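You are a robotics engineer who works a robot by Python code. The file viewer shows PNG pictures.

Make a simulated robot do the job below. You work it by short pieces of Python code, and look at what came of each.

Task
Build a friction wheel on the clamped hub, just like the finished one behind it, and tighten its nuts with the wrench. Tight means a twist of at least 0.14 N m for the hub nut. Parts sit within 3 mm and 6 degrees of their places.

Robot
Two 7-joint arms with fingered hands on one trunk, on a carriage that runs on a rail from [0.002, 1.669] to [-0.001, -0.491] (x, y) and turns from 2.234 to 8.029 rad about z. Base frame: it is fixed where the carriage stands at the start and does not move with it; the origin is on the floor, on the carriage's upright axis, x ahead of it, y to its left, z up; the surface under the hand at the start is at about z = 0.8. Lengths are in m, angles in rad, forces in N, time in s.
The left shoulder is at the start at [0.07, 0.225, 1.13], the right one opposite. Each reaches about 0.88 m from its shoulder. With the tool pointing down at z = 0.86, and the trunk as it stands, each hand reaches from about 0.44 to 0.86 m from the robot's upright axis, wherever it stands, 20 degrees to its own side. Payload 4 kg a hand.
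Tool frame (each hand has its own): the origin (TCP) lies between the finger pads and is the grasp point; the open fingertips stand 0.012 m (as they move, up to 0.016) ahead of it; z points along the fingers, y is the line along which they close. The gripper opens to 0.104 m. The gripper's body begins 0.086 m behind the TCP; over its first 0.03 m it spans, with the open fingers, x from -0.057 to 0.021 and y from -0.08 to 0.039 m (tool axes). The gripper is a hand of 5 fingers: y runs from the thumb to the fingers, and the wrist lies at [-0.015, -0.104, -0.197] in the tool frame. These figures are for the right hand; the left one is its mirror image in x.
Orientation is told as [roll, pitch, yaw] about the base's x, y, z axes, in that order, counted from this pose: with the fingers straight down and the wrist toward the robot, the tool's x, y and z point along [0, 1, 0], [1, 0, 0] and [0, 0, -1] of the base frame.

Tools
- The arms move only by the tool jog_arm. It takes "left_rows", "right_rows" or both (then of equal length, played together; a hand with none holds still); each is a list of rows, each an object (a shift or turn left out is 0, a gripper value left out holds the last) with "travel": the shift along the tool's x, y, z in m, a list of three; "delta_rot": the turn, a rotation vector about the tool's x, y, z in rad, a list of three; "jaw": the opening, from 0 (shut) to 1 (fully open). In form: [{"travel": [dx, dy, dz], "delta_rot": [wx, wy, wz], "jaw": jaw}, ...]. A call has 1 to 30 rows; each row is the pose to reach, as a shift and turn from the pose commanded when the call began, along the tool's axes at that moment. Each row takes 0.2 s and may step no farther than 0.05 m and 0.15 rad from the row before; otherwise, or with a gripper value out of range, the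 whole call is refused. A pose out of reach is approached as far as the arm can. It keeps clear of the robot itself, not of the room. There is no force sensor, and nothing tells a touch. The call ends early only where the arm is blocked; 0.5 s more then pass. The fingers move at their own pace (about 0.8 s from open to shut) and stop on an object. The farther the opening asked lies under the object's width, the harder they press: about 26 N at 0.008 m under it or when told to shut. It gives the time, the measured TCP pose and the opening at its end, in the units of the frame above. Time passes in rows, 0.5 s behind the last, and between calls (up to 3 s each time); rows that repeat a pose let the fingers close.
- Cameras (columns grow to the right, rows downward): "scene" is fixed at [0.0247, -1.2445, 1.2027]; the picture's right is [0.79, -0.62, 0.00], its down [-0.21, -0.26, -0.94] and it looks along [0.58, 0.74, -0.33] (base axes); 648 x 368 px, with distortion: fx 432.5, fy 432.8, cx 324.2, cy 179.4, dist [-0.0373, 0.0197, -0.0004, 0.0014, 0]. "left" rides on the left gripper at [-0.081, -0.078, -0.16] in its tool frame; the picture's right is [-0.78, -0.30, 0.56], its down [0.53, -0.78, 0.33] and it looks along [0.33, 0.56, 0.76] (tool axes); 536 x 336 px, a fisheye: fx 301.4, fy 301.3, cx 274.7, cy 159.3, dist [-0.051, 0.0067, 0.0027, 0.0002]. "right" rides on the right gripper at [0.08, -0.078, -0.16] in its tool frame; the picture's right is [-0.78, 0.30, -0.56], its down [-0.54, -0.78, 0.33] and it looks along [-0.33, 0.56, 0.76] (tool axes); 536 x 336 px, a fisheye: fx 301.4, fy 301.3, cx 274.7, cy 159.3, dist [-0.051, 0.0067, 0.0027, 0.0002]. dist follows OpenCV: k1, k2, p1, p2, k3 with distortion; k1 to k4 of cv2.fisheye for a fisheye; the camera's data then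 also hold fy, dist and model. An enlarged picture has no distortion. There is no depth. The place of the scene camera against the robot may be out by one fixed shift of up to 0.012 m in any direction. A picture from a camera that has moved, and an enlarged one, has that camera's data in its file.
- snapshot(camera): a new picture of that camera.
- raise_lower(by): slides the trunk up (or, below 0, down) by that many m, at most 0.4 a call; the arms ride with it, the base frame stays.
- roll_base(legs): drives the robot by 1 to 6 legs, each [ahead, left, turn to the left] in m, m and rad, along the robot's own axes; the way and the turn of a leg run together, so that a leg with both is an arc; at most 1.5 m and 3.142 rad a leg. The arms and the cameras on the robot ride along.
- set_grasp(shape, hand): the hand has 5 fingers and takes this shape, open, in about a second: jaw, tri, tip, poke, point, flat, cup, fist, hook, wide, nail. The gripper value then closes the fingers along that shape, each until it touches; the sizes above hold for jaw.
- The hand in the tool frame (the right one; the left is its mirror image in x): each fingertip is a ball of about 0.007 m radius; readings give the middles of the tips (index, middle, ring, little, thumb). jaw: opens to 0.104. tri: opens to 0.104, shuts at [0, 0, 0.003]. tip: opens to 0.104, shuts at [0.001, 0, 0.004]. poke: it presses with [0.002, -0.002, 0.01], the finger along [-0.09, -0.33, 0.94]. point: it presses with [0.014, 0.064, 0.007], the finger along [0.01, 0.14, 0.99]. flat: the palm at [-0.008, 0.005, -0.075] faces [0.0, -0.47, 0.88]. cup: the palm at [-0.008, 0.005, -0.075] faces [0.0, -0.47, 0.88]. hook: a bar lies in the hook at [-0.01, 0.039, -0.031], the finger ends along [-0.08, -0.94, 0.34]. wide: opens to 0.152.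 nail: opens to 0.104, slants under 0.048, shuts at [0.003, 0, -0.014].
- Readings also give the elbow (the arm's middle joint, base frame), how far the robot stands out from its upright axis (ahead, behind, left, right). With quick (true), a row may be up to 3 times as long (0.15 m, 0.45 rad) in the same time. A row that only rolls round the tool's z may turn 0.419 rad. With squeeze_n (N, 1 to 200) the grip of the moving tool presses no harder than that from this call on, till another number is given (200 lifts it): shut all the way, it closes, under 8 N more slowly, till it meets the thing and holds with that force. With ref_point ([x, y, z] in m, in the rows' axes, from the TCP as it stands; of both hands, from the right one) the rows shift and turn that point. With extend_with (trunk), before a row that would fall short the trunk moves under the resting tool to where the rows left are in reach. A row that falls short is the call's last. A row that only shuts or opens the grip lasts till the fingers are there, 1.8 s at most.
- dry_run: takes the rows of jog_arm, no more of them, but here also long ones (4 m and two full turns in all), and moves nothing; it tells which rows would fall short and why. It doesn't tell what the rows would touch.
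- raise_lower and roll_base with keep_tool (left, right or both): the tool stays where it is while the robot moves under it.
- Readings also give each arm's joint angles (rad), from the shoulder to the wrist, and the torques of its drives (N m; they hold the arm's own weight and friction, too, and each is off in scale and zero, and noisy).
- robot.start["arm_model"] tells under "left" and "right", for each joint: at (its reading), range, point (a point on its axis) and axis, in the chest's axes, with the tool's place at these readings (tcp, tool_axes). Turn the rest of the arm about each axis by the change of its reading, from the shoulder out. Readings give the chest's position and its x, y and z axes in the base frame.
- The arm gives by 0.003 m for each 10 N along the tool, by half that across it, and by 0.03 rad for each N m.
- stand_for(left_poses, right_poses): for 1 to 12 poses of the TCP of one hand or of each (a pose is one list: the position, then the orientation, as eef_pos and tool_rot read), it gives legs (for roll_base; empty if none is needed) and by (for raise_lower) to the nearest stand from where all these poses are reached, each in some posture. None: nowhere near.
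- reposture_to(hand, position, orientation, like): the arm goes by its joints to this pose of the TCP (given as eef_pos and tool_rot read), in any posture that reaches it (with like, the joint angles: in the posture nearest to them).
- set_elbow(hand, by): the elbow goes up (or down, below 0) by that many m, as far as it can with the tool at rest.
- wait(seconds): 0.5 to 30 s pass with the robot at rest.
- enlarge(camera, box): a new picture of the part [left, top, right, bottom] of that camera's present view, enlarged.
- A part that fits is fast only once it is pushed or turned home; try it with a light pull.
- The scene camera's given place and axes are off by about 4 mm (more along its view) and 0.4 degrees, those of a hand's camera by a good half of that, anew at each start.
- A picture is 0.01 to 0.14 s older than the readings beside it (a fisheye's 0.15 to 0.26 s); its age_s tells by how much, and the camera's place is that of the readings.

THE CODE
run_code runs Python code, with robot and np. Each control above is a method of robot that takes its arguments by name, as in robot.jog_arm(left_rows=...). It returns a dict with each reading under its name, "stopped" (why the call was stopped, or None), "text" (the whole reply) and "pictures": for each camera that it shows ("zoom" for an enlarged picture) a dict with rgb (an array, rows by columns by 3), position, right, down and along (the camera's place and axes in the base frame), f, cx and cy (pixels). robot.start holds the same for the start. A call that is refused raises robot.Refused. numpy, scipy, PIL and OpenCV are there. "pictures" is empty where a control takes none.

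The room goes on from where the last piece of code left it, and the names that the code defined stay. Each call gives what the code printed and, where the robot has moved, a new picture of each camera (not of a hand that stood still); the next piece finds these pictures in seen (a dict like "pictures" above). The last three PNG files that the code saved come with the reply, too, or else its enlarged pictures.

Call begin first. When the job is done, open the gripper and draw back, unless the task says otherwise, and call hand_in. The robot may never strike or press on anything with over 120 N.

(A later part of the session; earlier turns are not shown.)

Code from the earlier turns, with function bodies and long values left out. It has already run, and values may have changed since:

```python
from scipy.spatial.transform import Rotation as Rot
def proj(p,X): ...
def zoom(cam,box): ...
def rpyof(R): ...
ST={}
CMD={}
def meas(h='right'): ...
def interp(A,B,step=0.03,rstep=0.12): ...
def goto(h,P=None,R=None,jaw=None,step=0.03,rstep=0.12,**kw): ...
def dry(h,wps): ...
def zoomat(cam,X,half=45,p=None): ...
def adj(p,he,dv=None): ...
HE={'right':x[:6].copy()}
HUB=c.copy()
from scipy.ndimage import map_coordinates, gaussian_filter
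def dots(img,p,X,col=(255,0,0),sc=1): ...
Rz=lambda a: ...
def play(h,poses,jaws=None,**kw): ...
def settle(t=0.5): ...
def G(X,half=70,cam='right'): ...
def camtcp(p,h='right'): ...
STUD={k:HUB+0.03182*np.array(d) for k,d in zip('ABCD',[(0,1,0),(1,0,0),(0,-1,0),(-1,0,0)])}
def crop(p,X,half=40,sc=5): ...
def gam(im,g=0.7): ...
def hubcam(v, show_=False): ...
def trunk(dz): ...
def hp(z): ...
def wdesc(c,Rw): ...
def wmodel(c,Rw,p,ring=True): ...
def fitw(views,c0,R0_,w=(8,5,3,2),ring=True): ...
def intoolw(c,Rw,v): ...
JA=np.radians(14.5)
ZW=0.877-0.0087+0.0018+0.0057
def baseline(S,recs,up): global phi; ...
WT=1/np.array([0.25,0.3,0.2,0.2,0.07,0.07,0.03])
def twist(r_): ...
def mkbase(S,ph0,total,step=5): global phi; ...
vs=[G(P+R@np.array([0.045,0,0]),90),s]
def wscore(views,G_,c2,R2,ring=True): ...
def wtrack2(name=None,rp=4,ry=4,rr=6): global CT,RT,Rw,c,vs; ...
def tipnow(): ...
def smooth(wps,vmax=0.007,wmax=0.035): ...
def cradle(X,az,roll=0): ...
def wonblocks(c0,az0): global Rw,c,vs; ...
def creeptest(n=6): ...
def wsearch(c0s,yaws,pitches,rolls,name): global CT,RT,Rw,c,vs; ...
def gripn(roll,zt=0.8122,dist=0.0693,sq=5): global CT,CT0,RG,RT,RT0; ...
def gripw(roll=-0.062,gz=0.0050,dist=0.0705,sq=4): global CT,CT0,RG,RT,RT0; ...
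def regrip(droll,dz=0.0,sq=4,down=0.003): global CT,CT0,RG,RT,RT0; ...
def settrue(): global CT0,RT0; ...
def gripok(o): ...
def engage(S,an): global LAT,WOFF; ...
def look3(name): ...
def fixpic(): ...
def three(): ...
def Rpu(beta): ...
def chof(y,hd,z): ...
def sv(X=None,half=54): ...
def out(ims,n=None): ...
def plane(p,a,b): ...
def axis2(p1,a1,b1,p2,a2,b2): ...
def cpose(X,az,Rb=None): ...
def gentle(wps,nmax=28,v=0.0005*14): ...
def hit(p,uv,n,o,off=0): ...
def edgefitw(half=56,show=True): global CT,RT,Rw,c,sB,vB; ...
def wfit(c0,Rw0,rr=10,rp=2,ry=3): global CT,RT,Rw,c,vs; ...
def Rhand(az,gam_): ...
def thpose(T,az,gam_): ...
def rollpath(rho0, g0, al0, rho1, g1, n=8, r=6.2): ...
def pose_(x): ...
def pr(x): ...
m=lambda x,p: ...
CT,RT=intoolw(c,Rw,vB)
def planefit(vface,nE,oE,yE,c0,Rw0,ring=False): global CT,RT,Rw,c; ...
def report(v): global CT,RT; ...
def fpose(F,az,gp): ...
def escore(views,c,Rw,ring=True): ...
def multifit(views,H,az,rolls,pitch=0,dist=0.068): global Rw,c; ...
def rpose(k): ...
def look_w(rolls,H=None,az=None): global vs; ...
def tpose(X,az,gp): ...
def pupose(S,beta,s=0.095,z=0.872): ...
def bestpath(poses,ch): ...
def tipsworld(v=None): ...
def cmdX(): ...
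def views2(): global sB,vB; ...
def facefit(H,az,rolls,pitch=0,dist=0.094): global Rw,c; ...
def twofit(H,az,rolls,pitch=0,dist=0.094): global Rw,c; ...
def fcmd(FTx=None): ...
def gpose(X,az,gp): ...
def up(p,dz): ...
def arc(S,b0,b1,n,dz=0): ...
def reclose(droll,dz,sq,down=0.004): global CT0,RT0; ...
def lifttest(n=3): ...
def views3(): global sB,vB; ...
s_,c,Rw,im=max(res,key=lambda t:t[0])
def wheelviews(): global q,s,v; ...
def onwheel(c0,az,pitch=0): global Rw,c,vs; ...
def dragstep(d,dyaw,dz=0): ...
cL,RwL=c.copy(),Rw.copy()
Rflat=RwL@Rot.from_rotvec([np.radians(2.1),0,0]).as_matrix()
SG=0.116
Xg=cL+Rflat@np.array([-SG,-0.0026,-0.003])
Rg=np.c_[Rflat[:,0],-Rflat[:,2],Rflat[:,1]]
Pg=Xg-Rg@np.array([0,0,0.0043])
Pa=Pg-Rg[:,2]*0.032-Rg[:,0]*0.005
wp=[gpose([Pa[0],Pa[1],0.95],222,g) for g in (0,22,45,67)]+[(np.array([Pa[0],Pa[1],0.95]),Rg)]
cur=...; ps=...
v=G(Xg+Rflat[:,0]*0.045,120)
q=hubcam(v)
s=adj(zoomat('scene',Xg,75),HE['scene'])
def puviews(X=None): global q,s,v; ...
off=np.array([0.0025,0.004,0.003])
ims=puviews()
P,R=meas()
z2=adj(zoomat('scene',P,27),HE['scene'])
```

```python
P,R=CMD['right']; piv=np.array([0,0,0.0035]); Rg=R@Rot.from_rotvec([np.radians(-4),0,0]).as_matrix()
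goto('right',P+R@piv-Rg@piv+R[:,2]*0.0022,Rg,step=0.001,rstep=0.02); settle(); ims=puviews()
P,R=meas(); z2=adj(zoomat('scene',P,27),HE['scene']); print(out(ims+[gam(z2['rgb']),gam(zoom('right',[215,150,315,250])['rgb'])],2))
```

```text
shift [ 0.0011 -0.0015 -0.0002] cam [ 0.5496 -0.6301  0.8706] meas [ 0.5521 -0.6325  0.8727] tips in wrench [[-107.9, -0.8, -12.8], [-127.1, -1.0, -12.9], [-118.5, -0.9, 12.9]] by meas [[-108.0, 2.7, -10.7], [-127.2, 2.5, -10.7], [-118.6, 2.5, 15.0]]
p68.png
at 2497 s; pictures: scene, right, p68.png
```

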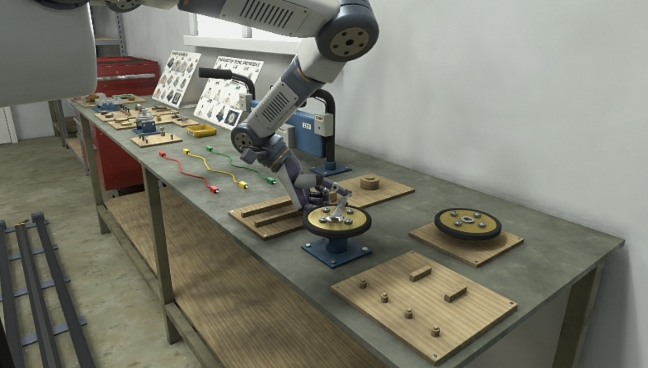

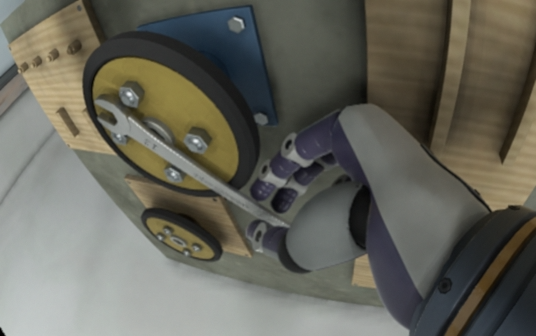

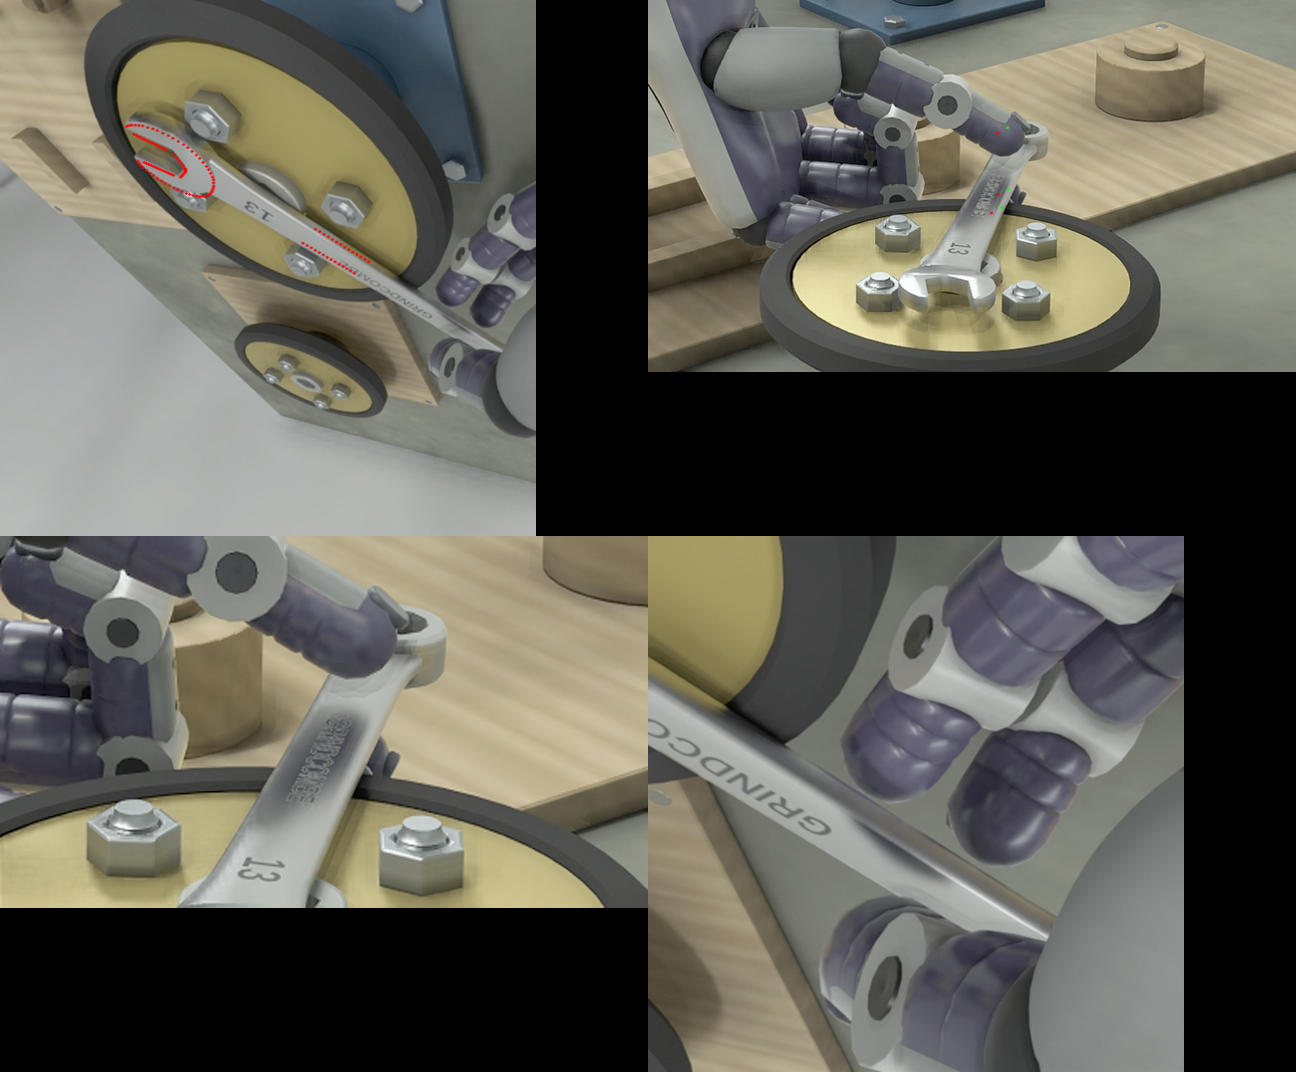

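```python
goto('right',jaw=0.0,squeeze_n=18); settle(1.0); print(ST['right_opening'],(np.array(ST['right_fingertips'])[[0,1,4]]*1000).round(1).tolist())
def gripviews():
    P,R=meas(); z2=adj(zoomat('scene',P,27),HE['scene']); return [gam(z2['rgb']),gam(zoom('right',[215,150,315,250])['rgb'])]
ims=puviews()+gripviews(); settle(3); print(ST['right_opening'],(np.array(ST['right_fingertips'])[[0,1,4]]*1000).round(1).tolist()); ims+=gripviews(); print(out(ims,2))
```

```text
0.0007 [[10.5, 6.2, 4.4], [-9.2, 7.0, 3.2], [-0.4, -7.2, 1.9]]
shift [ 0.0011 -0.0016 -0.0003] cam [ 0.5497 -0.63    0.8706] meas [ 0.5521 -0.6324  0.8726] tips in wrench [[-107.4, 0.0, -6.4], [-127.1, -1.3, -7.0], [-118.3, -1.5, 7.2]] by meas [[-107.5, 3.5, -4.3], [-127.2, 2.2, -5.0], [-118.4, 1.9, 9.3]]
0.0 [[10.4, 5.0, 4.5], [-10.7, 5.8, 4.5], [0.1, -8.6, 1.7]]
p69.png
at 2502 s; pictures: scene, right, p69.png
```

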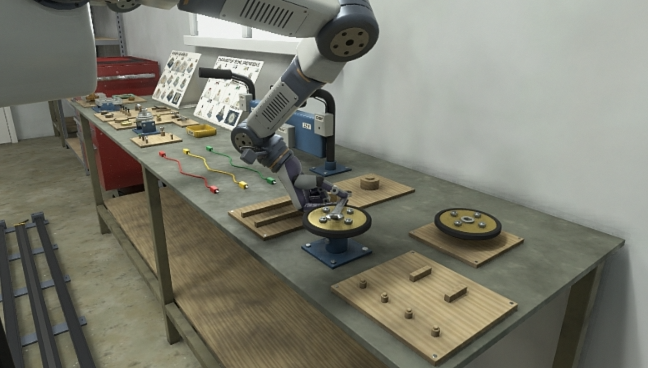

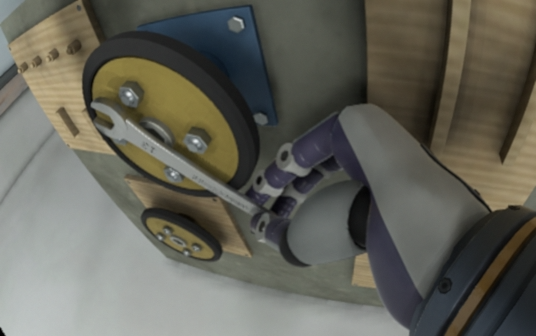

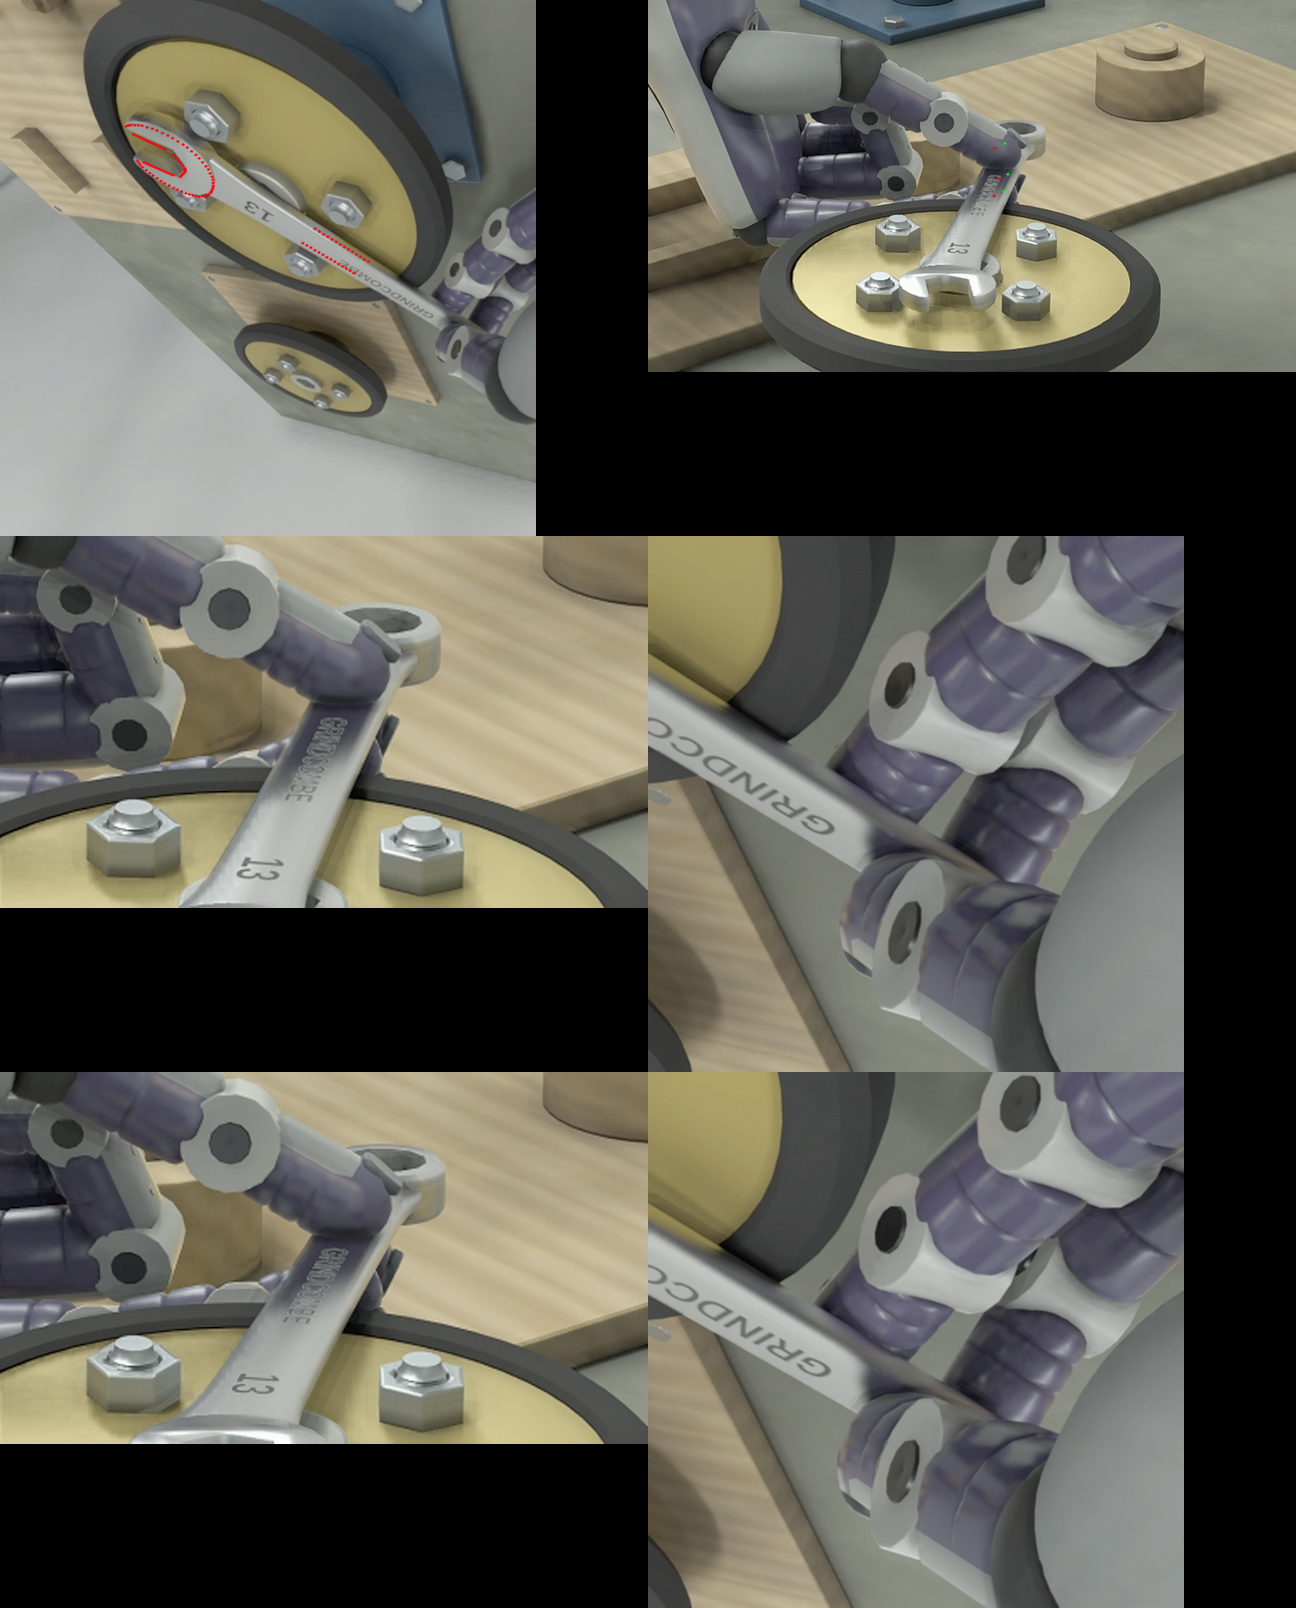

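```python
def putrack(rp=4,ry=3,rr=6,ring=True,verbose=True):
    global c,Rw,CT,RT,vs
    P,R=meas(); c0=P+R@CT; Rw0=R@RT
    v=G(c0-Rw0[:,0]*0.04,95); v=hubcam(v); vs=[v,adj(zoomat('scene',c0-Rw0[:,0]*0.065,56),HE['scene'])]
    Pc,Rc_=camtcp(v); c0=Pc+Rc_@CT; Rw0=Rc_@RT
    piv=c0+Rw0@np.array([-SG,-0.0026,-0.003]); G_=[np.gradient(gaussian_filter(p['rgb'].astype(float),(2,2,0)),axis=(0,1)) for p in vs[:1]]
    bst=[]
    for a in np.arange(-rp,rp+.1,0.5):
        for b in np.arange(-ry,ry+.1,0.75):
            for r_ in ([-rr,0,rr] if rr else [0]):
                Q=Rw0@Rot.from_rotvec(np.radians([r_,a,b])).as_matrix()@Rw0.T; c2=piv+Q@(c0-piv); p=vs[0]; gy,gx=G_[0]
                X,Xn=wmodel(c2,Q@Rw0,p,False); uv=proj(p,X); t=proj(p,Xn)-uv; t/=np.linalg.norm(t,axis=1,keepdims=True)+1e-9
                i=np.clip(uv[:,1].round().astype(int),0,gx.shape[0]-1); j=np.clip(uv[:,0].round().astype(int),0,gx.shape[1]-1)
                bst.append((np.sqrt(np.minimum(np.linalg.norm(gx[i,j]*t[:,1:2]-gy[i,j]*t[:,0:1],axis=-1),10)).mean(),c2,Q@Rw0))
    bst.sort(key=lambda t:-t[0]); res=[]
    for _,c2,R2 in bst[:4]+[(0,c0,Rw0)]:
        c1,R1,ims,d=fitw(vs,c2,R2,w=(8,5,3,2),ring=ring); res.append((sum(escore(vs,c1,R1,ring))-abs(d)*100,c1,R1,ims,d))
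    _,c,Rw,ims,d=max(res,key=lambda t:t[0]); CT,RT=intoolw(c,Rw,v)
    if verbose: print(wdesc(c,Rw),'skew %.1f'%(d*1e3),'grip',((CT+RT@np.array([-SG,-0.0026,-0.003]))*1e3).round(1),'tips',(np.array(ST['right_fingertips'])[[0,1,4]]*1000).round(1).tolist())
    return ims
CT,RT=intoolw(cL,RwL,q); ims=putrack(rp=6)
for k in range(2):
    settle(5); ims+=putrack()
print(out(ims,2))
```

```text
c [ 0.4645 -0.7112  0.8839] yaw -141.2 pitch(head up) 4.4 roll(+Y up) 1.6 skew -0.1 grip [ 2.3 -1.8  7.2] tips [[10.4, 5.0, 4.5], [-10.7, 5.8, 4.5], [0.1, -8.6, 1.7]]
c [ 0.468  -0.7149  0.891 ] yaw -140.0 pitch(head up) 8.0 roll(+Y up) 1.9 skew -0.7 grip [ 3.1 -1.9  9.8] tips [[11.1, 2.8, 2.5], [-9.5, 7.2, 4.1], [-0.7, -9.1, 3.2]]
c [ 0.4622 -0.7123  0.8826] yaw -141.5 pitch(head up) 3.4 roll(+Y up) 6.7 skew 0.1 grip [ 4.6 -2.3  7.2] tips [[9.5, 5.4, 4.0], [-9.1, 6.6, 4.4], [1.2, -8.2, 3.3]]
p70.png
at 2512 s; pictures: scene, p70.png
```

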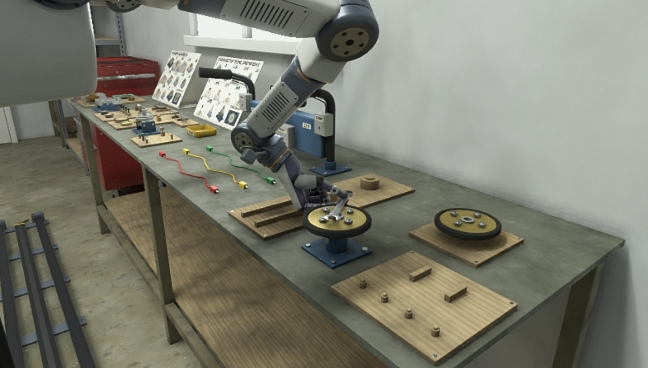

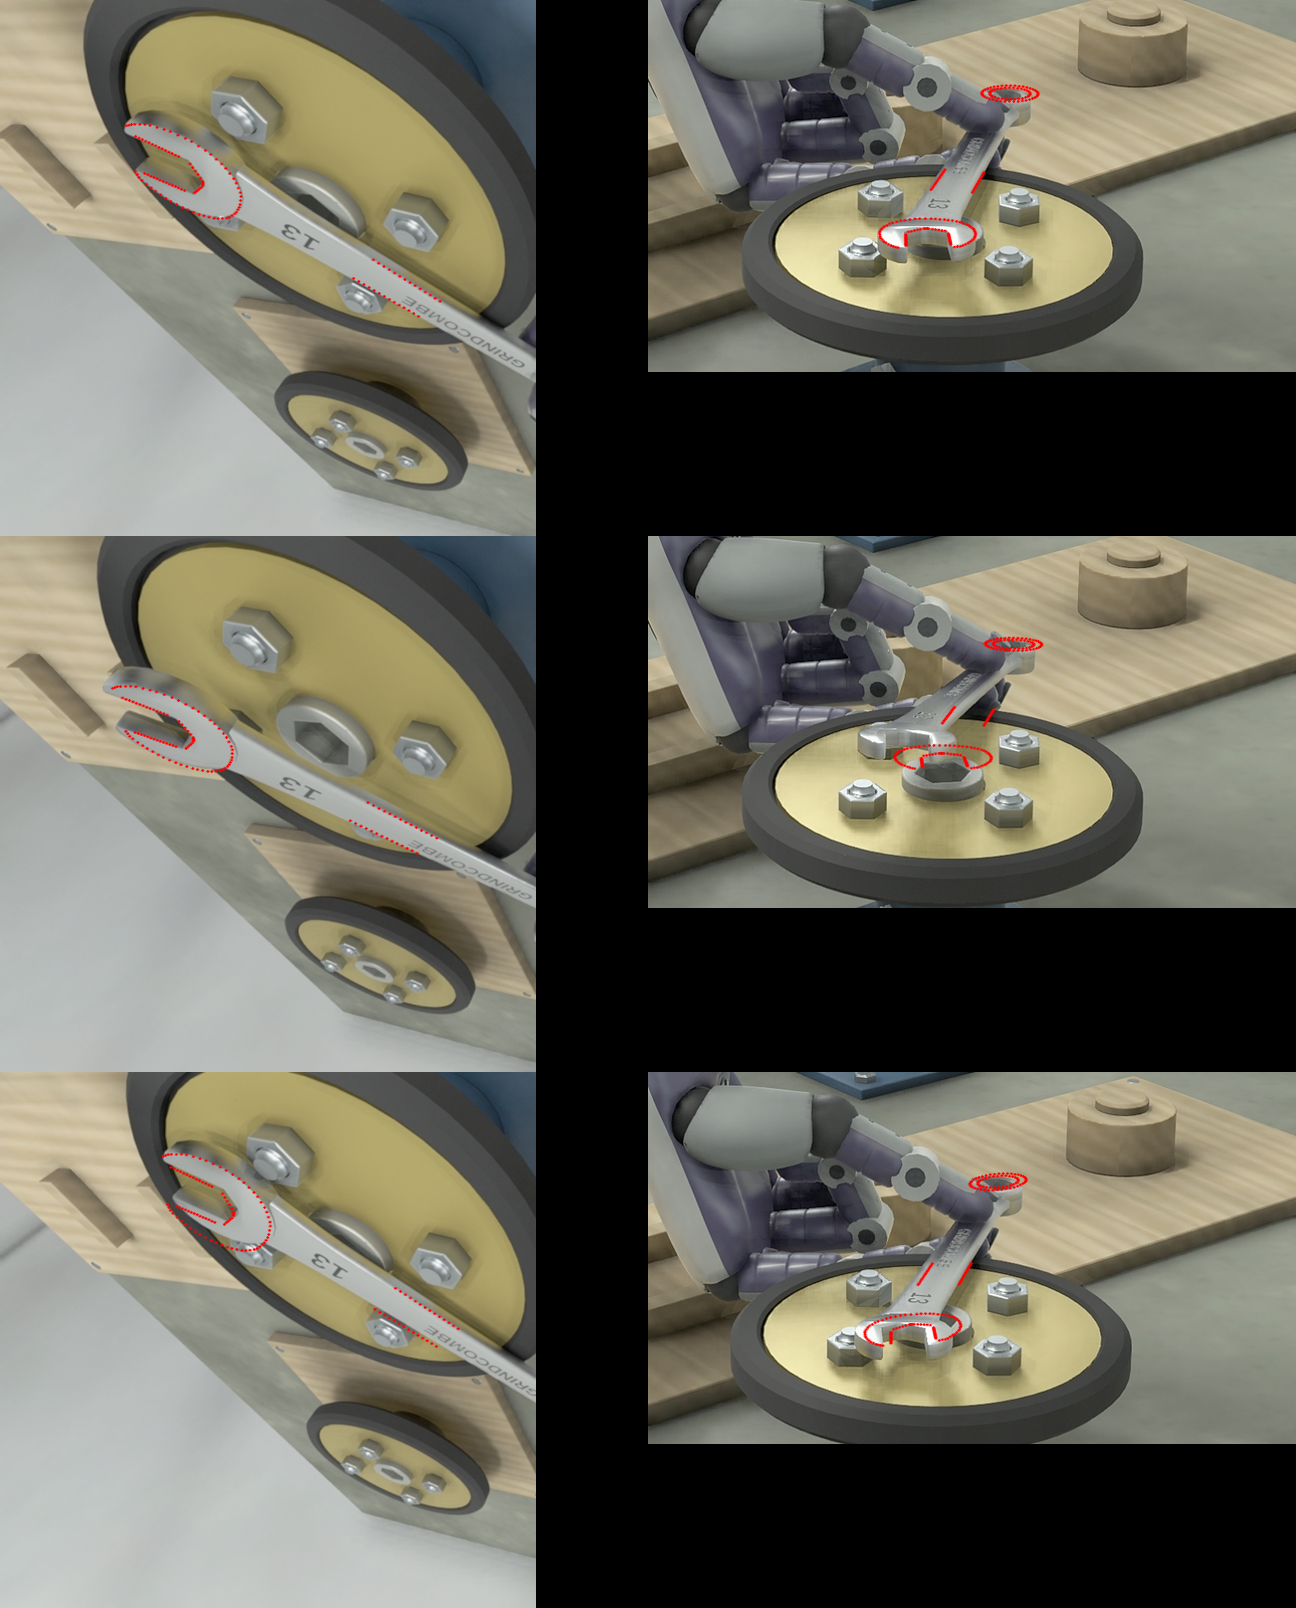

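```python
def headpic(): return zoom('right',[80,85,280,235])['rgb']
def logrun(n,dt=0.5):
    ims=[]
    for k in range(n):
        settle(dt); t=(np.array(ST['right_fingertips'])[[0,1,4]]*1000).round(1); print(ST['time'],ST['right_opening'],t.tolist())
        if k%2==1: ims.append(gam(crop(adj(zoomat('scene',HUB+[0.015,0.015,0.008],40),HE['scene']),HUB+[0.015,0.015,0.008],150,1)['rgb']))
    return ims
print(out(logrun(10),5))
```

```text
2512.7 0.0 [[7.2, 6.1, 4.1], [-7.6, 6.4, 3.8], [0.3, -8.4, 2.6]]
2513.2 0.0 [[7.2, 6.1, 4.1], [-7.6, 6.4, 3.8], [0.3, -8.4, 2.6]]
2513.7 0.0 [[8.6, 6.3, 4.2], [-7.3, 7.4, 3.0], [0.8, -8.8, 2.2]]
2514.2 0.0 [[8.6, 6.3, 4.2], [-7.3, 7.4, 3.0], [0.8, -8.8, 2.2]]
2514.7 0.0 [[8.6, 6.3, 4.2], [-9.7, 7.0, 4.2], [0.8, -8.8, 2.2]]
2515.2 0.0 [[8.1, 5.1, 5.1], [-7.0, 7.3, 4.0], [-1.4, -8.1, 2.0]]
2515.8 0.0 [[8.1, 5.1, 5.1], [-7.4, 6.9, 3.7], [-0.4, -6.5, 2.3]]
2516.3 0.0 [[6.5, 6.2, 3.5], [-7.4, 6.9, 3.7], [-0.4, -6.5, 2.3]]
2516.8 0.0 [[6.5, 6.2, 3.5], [-7.4, 6.9, 3.7], [-0.4, -6.5, 2.3]]
2517.3 0.0 [[6.5, 6.2, 3.5], [-7.4, 6.9, 3.7], [-0.4, -6.5, 2.3]]
p71.png
at 2517 s; pictures: scene, p71.png
```

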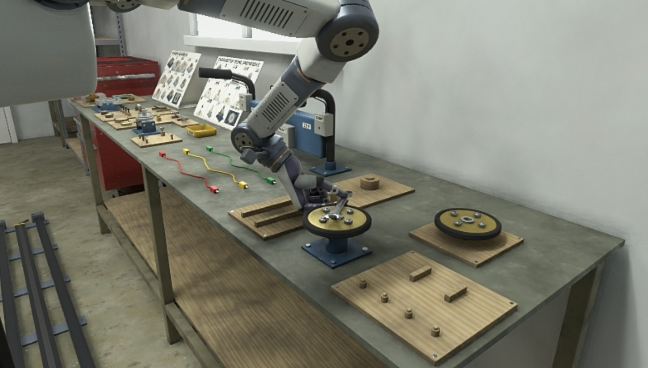

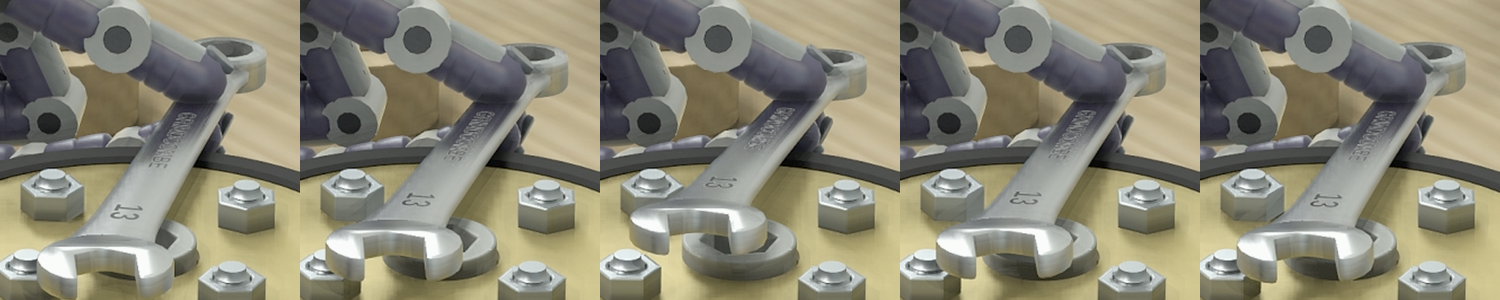

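```python
goto('right',jaw=0.0,squeeze_n=200)
print(out(logrun(12),6))
```

```text
2518.6 0.0 [[4.1, 5.7, 5.1], [-11.0, 7.3, 4.1], [-4.9, -7.0, 1.7]]
2519.1 0.0 [[5.7, 6.1, 3.4], [-11.0, 7.3, 4.1], [-4.9, -7.0, 1.7]]
2519.6 0.0 [[5.2, 5.7, 5.3], [-11.0, 7.3, 4.1], [-4.3, -7.0, 2.4]]
2520.1 0.0 [[5.2, 5.7, 5.3], [-11.0, 7.3, 4.1], [-4.3, -7.0, 2.4]]
2520.6 0.0 [[5.2, 5.7, 5.3], [-11.0, 7.3, 4.1], [-2.8, -7.0, 2.4]]
2521.1 0.0 [[5.2, 5.7, 5.3], [-11.0, 7.3, 4.1], [-2.8, -7.0, 2.4]]
2521.6 0.0 [[7.0, 7.0, 4.8], [-11.0, 7.3, 4.1], [-2.8, -7.0, 2.3]]
2522.1 0.0 [[9.3, 6.8, 4.6], [-11.1, 6.0, 3.8], [-1.8, -7.0, 2.0]]
2522.6 0.0 [[9.3, 6.8, 4.6], [-11.1, 6.0, 3.8], [-1.8, -7.0, 2.0]]
2523.1 0.0 [[9.3, 6.8, 4.6], [-11.1, 6.0, 3.8], [-1.5, -7.0, 2.2]]
2523.7 0.0 [[9.3, 6.8, 4.6], [-11.1, 6.0, 3.8], [-1.5, -7.0, 2.2]]
2524.2 0.0 [[9.3, 6.8, 4.6], [-11.1, 6.0, 3.8], [-1.5, -7.0, 2.2]]
p72.png
at 2524 s; pictures: scene, p72.png
```

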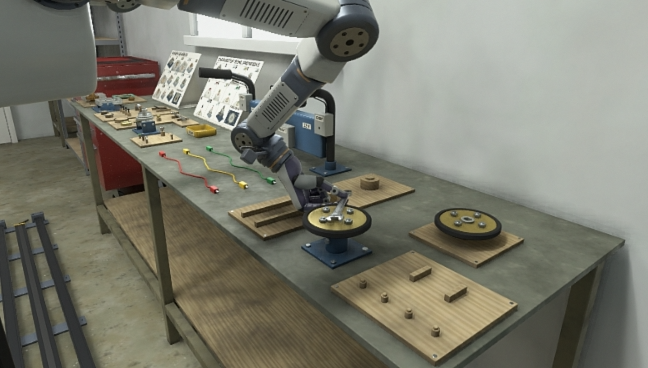

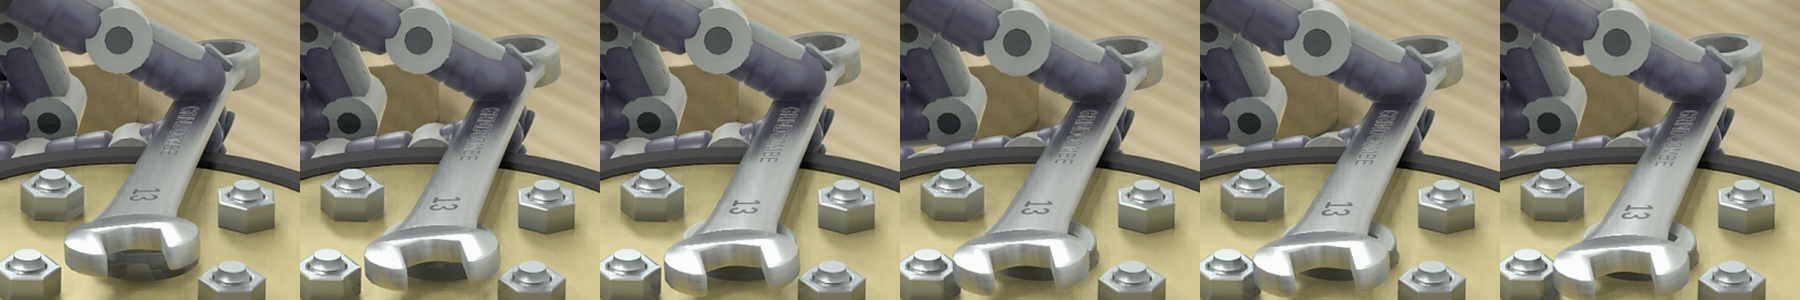

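```python
print(out(logrun(12,1.5),6))
```

```text
2525.7 0.0 [[9.3, 6.8, 4.6], [-11.1, 6.0, 3.8], [-1.5, -7.0, 2.2]]
2527.2 0.0 [[9.6, 6.0, 4.0], [-11.1, 6.0, 3.8], [-0.4, -7.8, 2.7]]
2528.7 0.0 [[8.3, 6.4, 4.4], [-11.1, 6.0, 3.8], [-0.4, -7.8, 2.7]]
2530.2 0.0 [[8.3, 6.4, 4.4], [-11.1, 6.0, 3.8], [-1.0, -6.7, 1.9]]
2531.7 0.0 [[8.3, 6.4, 4.4], [-11.1, 6.0, 3.8], [-1.0, -6.7, 1.9]]
2533.2 0.0 [[8.3, 6.4, 4.4], [-11.1, 6.0, 3.8], [-1.0, -6.7, 1.9]]
2534.7 0.0 [[8.3, 6.4, 4.4], [-11.1, 6.0, 3.8], [-1.0, -6.7, 1.9]]
2536.2 0.0 [[8.3, 6.4, 4.4], [-11.1, 6.0, 3.8], [-1.0, -6.7, 1.9]]
2537.7 0.0 [[8.3, 6.4, 4.4], [-11.1, 6.0, 3.8], [-1.0, -6.7, 1.9]]
2539.2 0.0 [[8.3, 6.4, 4.4], [-11.1, 6.0, 3.8], [-1.0, -6.7, 1.9]]
2540.7 0.0 [[9.0, 5.0, 4.1], [-11.1, 6.0, 3.8], [-1.0, -6.7, 1.9]]
2542.2 0.0 [[9.0, 5.0, 4.1], [-11.1, 6.0, 3.8], [-1.0, -6.7, 1.9]]
p73.png
at 2542 s; pictures: scene, p73.png
```

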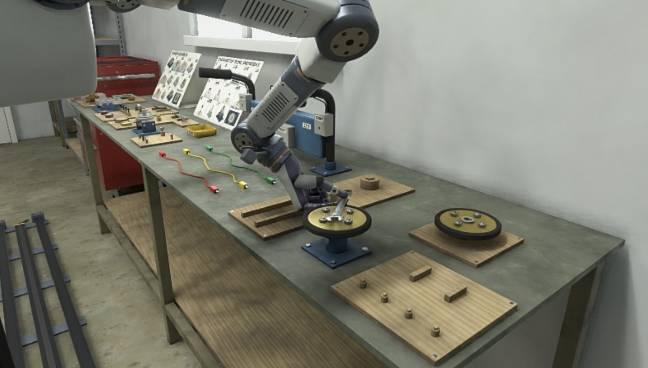

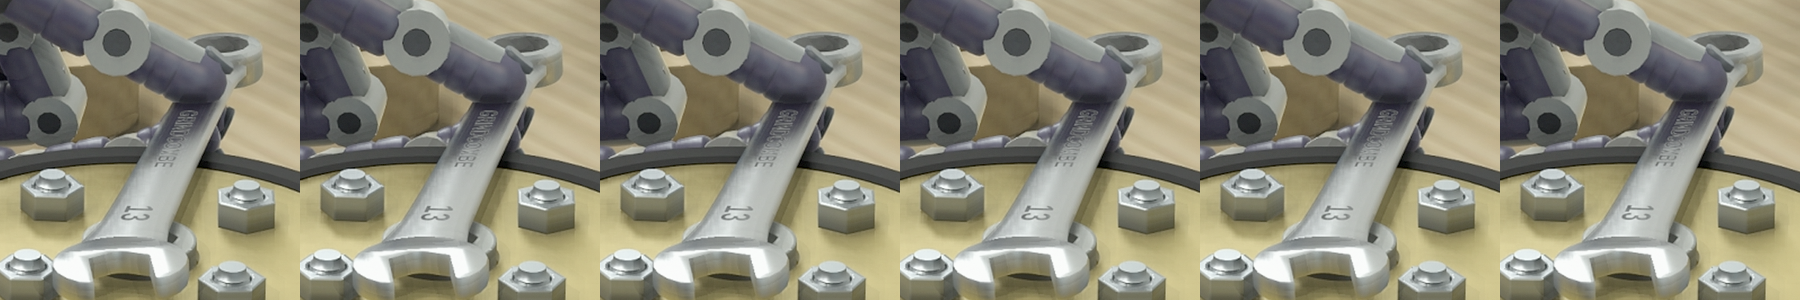

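```python
CT,RT=intoolw(cL,RwL,q); putrack(rp=4)
trunk(0.006); settle(1.5); ims=putrack(rp=5); settle(6); ims+=putrack(rp=2,ry=1.5,rr=3); print(out(ims+gripviews(),2))
```

```text
c [ 0.4672 -0.7116  0.8791] yaw -139.7 pitch(head up) 1.8 roll(+Y up) 4.4 skew -1.6 grip [ 0.1 -2.3  6.3] tips [[9.0, 5.0, 4.1], [-11.1, 6.0, 3.8], [-1.0, -6.7, 1.9]]
c [ 0.4649 -0.7094  0.8841] yaw -141.5 pitch(head up) 1.6 roll(+Y up) 3.6 skew -0.6 grip [ 0.1 -1.8  7.3] tips [[9.0, 5.0, 4.1], [-11.1, 6.0, 3.8], [-1.0, -6.7, 1.9]]
c [ 0.4609 -0.7102  0.8806] yaw -142.7 pitch(head up) -0.2 roll(+Y up) 1.5 skew -0.1 grip [ 3.6 -1.9  7.6] tips [[8.4, 5.6, 4.1], [-8.9, 5.6, 3.9], [0.6, -8.5, 3.4]]
p74.png
at 2550 s; pictures: scene, right, left, p74.png
```

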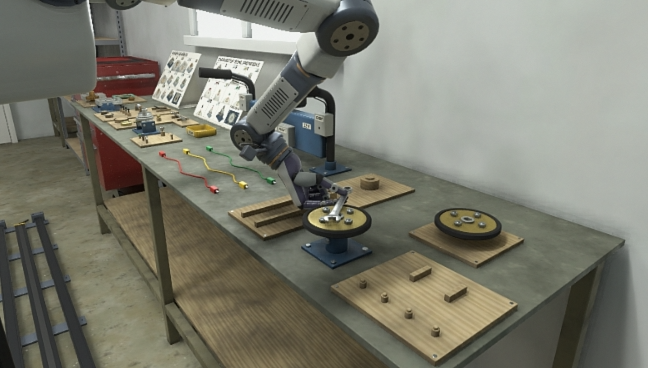

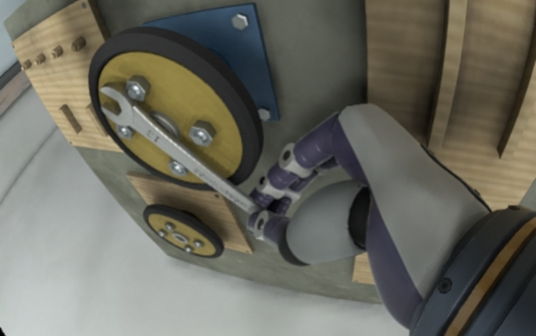

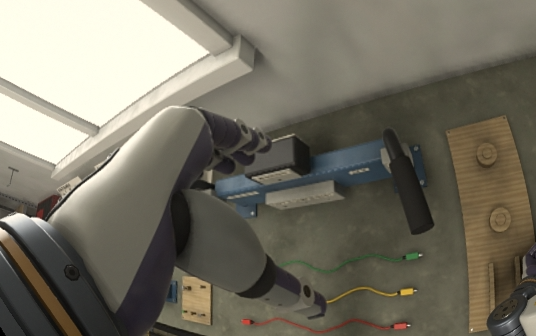

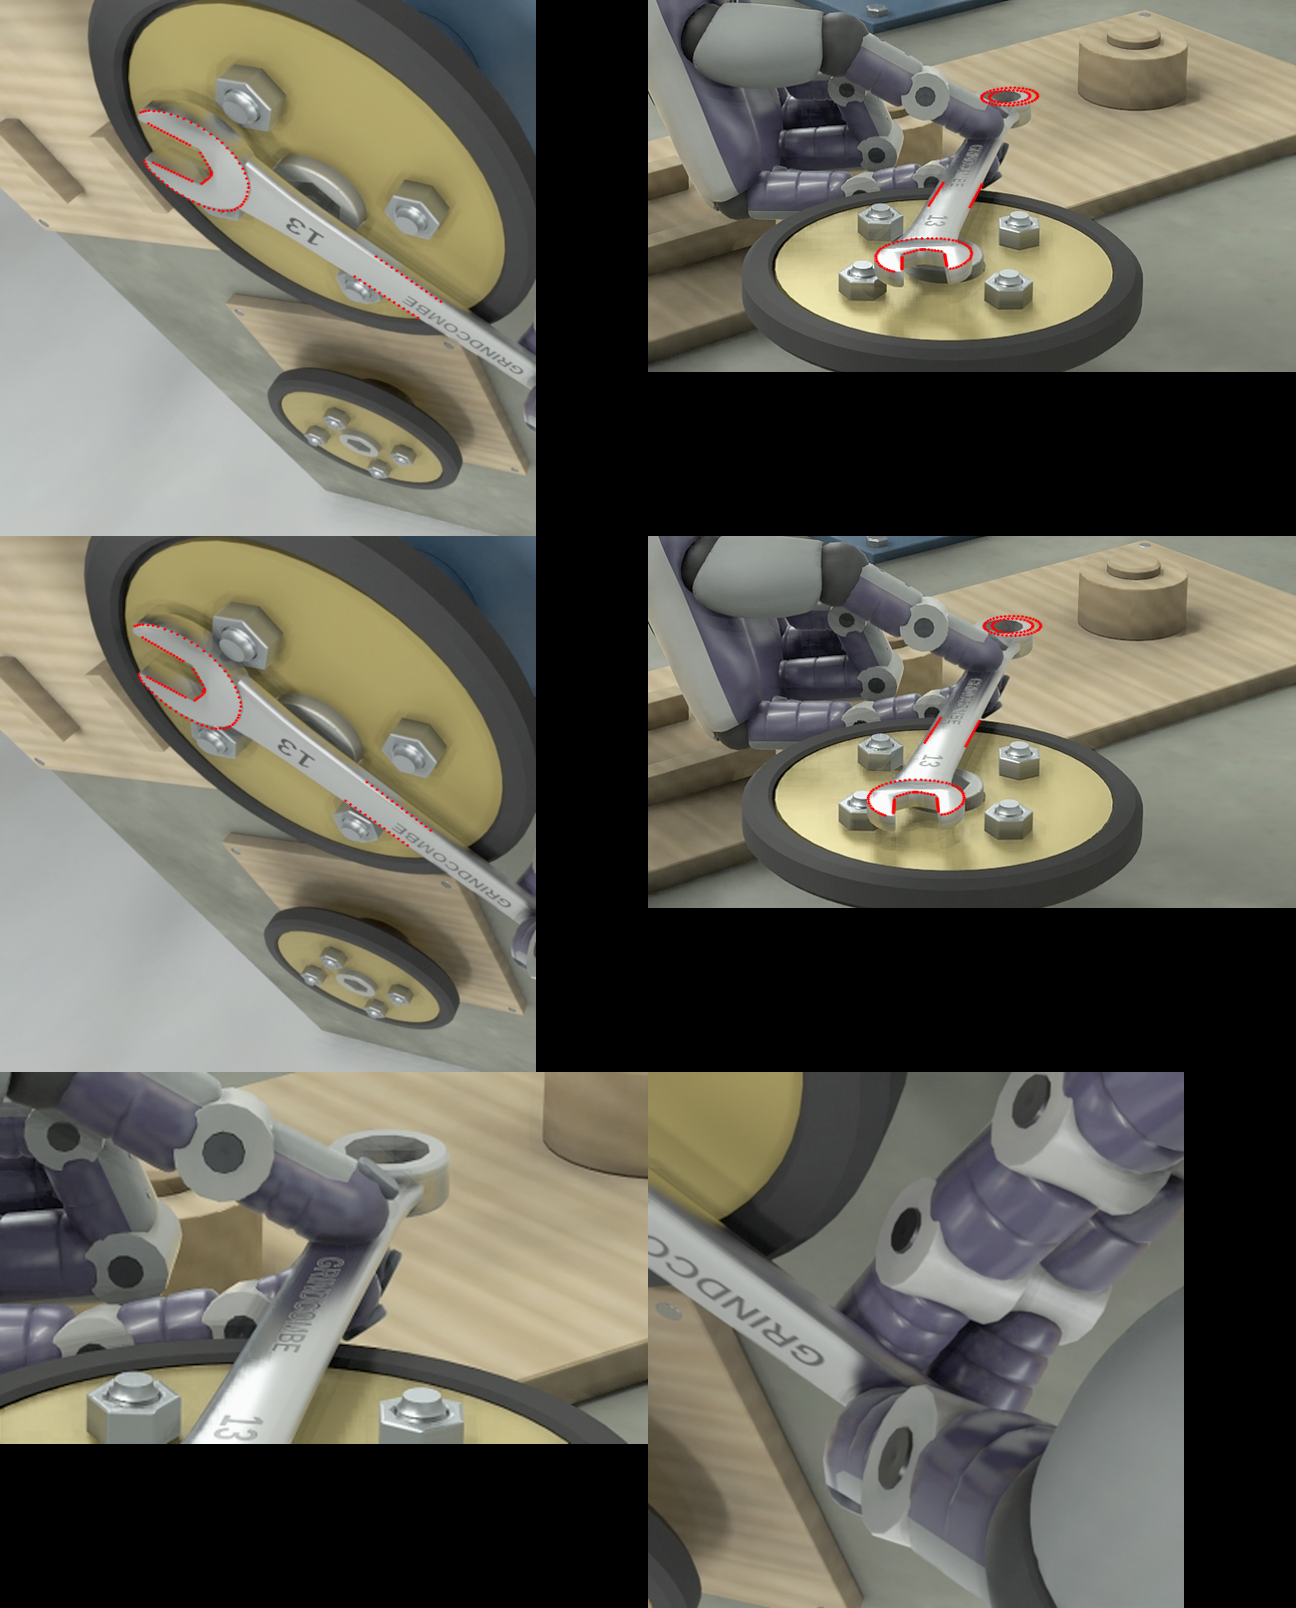

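```python
trunk(0.010); settle(1.0)
for k in range(6):
    ims=putrack(rp=3,ry=2.25,rr=3); settle(4)
print(out(ims+gripviews(),2))
```

```text
c [ 0.4603 -0.7081  0.8921] yaw -143.7 pitch(head up) 0.7 roll(+Y up) 2.7 skew -0.8 grip [ 2.9 -1.7  7.4] tips [[8.1, 5.9, 3.7], [-10.4, 5.4, 3.2], [0.9, -7.5, 2.1]]
c [ 0.464  -0.7094  0.8948] yaw -141.4 pitch(head up) 1.8 roll(+Y up) 3.5 skew -0.6 grip [ 0.9 -2.1  6.4] tips [[7.1, 6.8, 3.9], [-12.9, 5.5, 3.4], [-1.5, -6.4, 2.3]]
c [ 0.4621 -0.7071  0.8969] yaw -143.2 pitch(head up) 2.7 roll(+Y up) 3.4 skew -0.7 grip [ 1.1 -2.4  7. ] tips [[6.7, 4.9, 3.9], [-9.9, 5.7, 3.8], [-0.8, -7.9, 2.9]]
c [ 0.4615 -0.7063  0.901 ] yaw -143.8 pitch(head up) 4.6 roll(+Y up) 3.4 skew -0.8 grip [ 1.5 -2.4  7.2] tips [[8.3, 4.6, 3.4], [-9.9, 5.7, 3.8], [-0.8, -7.9, 2.9]]
c [ 0.4613 -0.7065  0.9   ] yaw -143.9 pitch(head up) 4.1 roll(+Y up) 3.4 skew -0.8 grip [ 1.8 -2.5  7.4] tips [[8.3, 4.6, 3.4], [-9.9, 5.7, 3.8], [-0.8, -7.9, 2.9]]
c [ 0.4612 -0.7065  0.9   ] yaw -144.0 pitch(head up) 4.1 roll(+Y up) 3.3 skew -0.8 grip [ 1.7 -2.5  7.4] tips [[8.3, 4.6, 3.4], [-9.9, 5.7, 3.8], [-0.8, -7.9, 2.9]]
p75.png
at 2576 s; pictures: scene, right, left, p75.png
```

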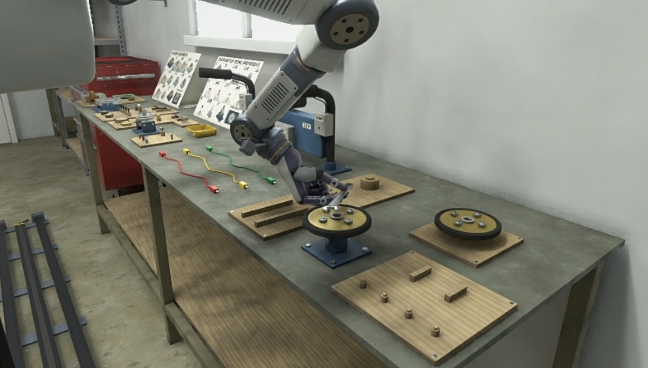

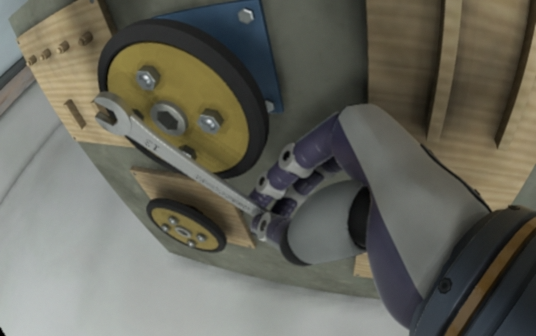

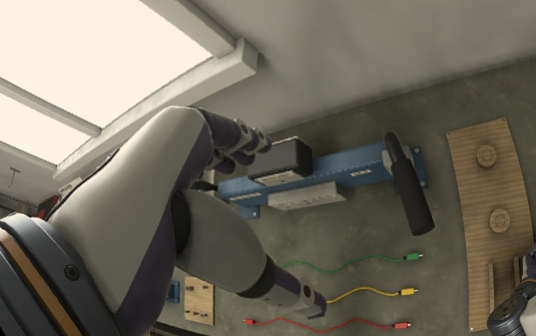

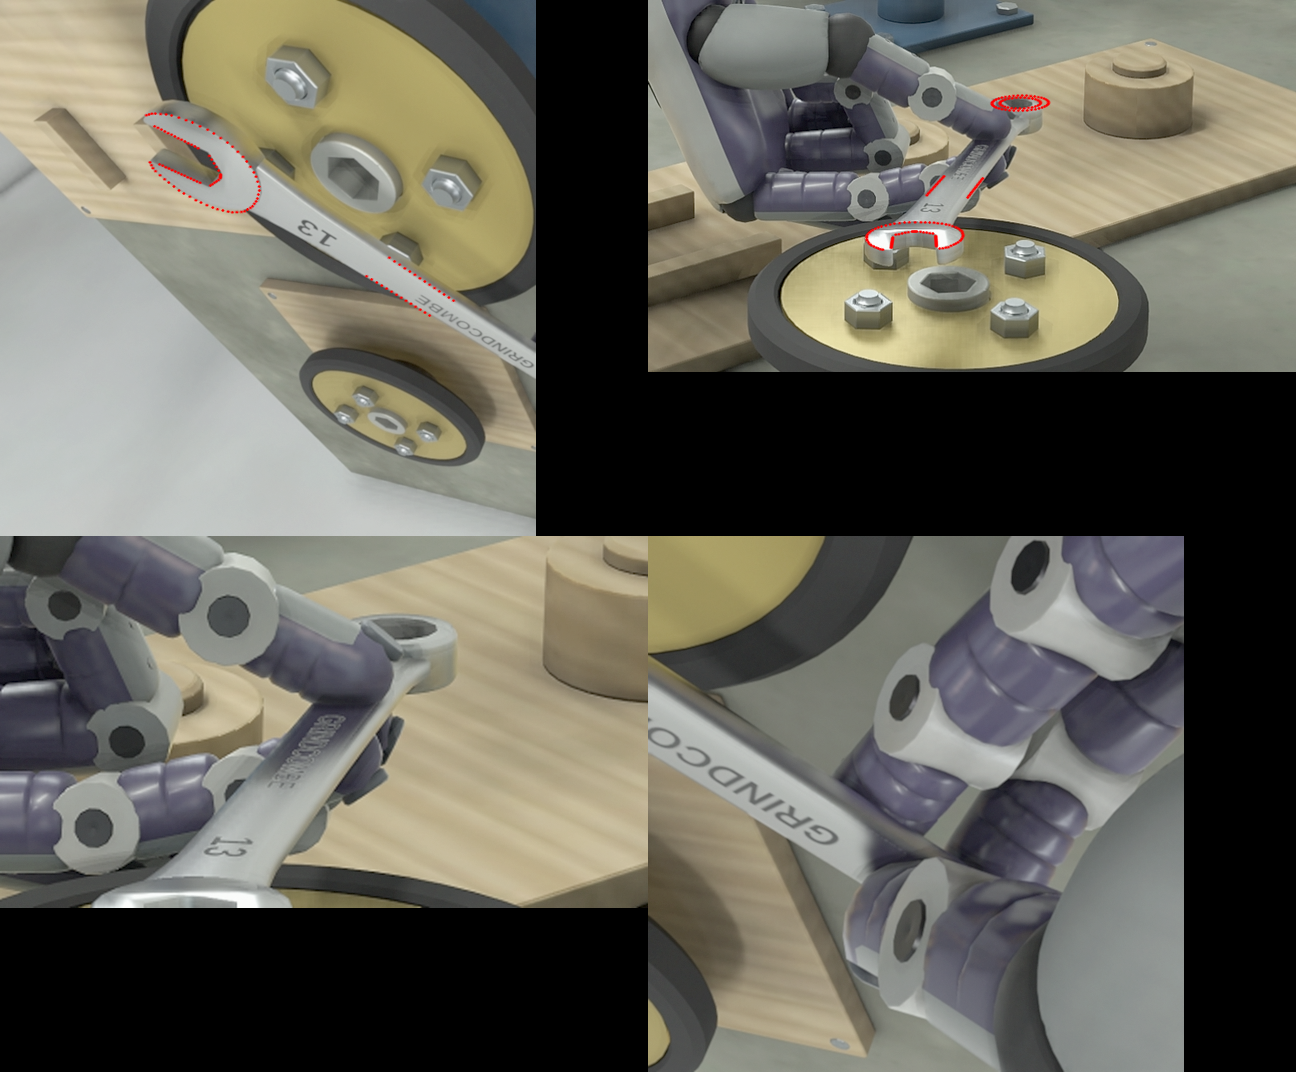

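```python
print(ZW,np.degrees(JA)); print(WT)
ZJ=0.875
def wtarget(S,ph,back,dz=0,lat=0,pitch=-1.7,roll=0):
    ph=np.radians(ph); ja=np.array([np.cos(ph+JA),np.sin(ph+JA),0]); jl=np.array([-ja[1],ja[0],0])
    return np.array([S[0],S[1],ZJ+dz])-ja*back+jl*lat, Rz(ph)@Rot.from_rotvec([0,-np.radians(pitch),0]).as_matrix()@Rot.from_rotvec([np.radians(roll),0,0]).as_matrix()
def cmdfor(ct,Rt):
    P,R=CMD['right']; Q=Rt@Rw.T; return ct+Q@(P-c),Q@R
putrack(rp=4,ry=3,rr=3)
S=STUD['B']; pa=cmdfor(*wtarget(S,274.5,0.019,0.020)); print(pa[0],rpyof(pa[1])); P,R=CMD['right']
mid=cmdfor(*wtarget((S+c)/2,245,0.0,0.024)); print(dry('right',[mid,pa,cmdfor(*wtarget(S,274.5,0.019)),cmdfor(*wtarget(S,274.5,0.0)),cmdfor(*wtarget(S,235,0.0))])[:600])
```

```text
0.8758 14.500000000000002
[ 4.      3.3333  5.      5.     14.2857 14.2857 33.3333]
c [ 0.4613 -0.7064  0.8995] yaw -143.9 pitch(head up) 3.8 roll(+Y up) 3.3 skew -0.8 grip [ 1.6 -2.6  7.3] tips [[8.2, 5.3, 3.8], [-9.9, 5.7, 3.8], [-0.8, -7.9, 2.9]]
[ 0.4952 -0.5539  0.8972] [-0.3954  1.4387  2.9317]
every row is in reach
right fingertips at the last pose, as now bent (base frame): [[0.578, -0.599, 0.87], [0.587, -0.583, 0.87], [0.534, -0.538, 0.89], [0.536, -0.525, 0.891], [0.583, -0.592, 0.883]]
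at 2576 s; pictures: scene, 5258_zoom.png, 5260_zoom.png
```

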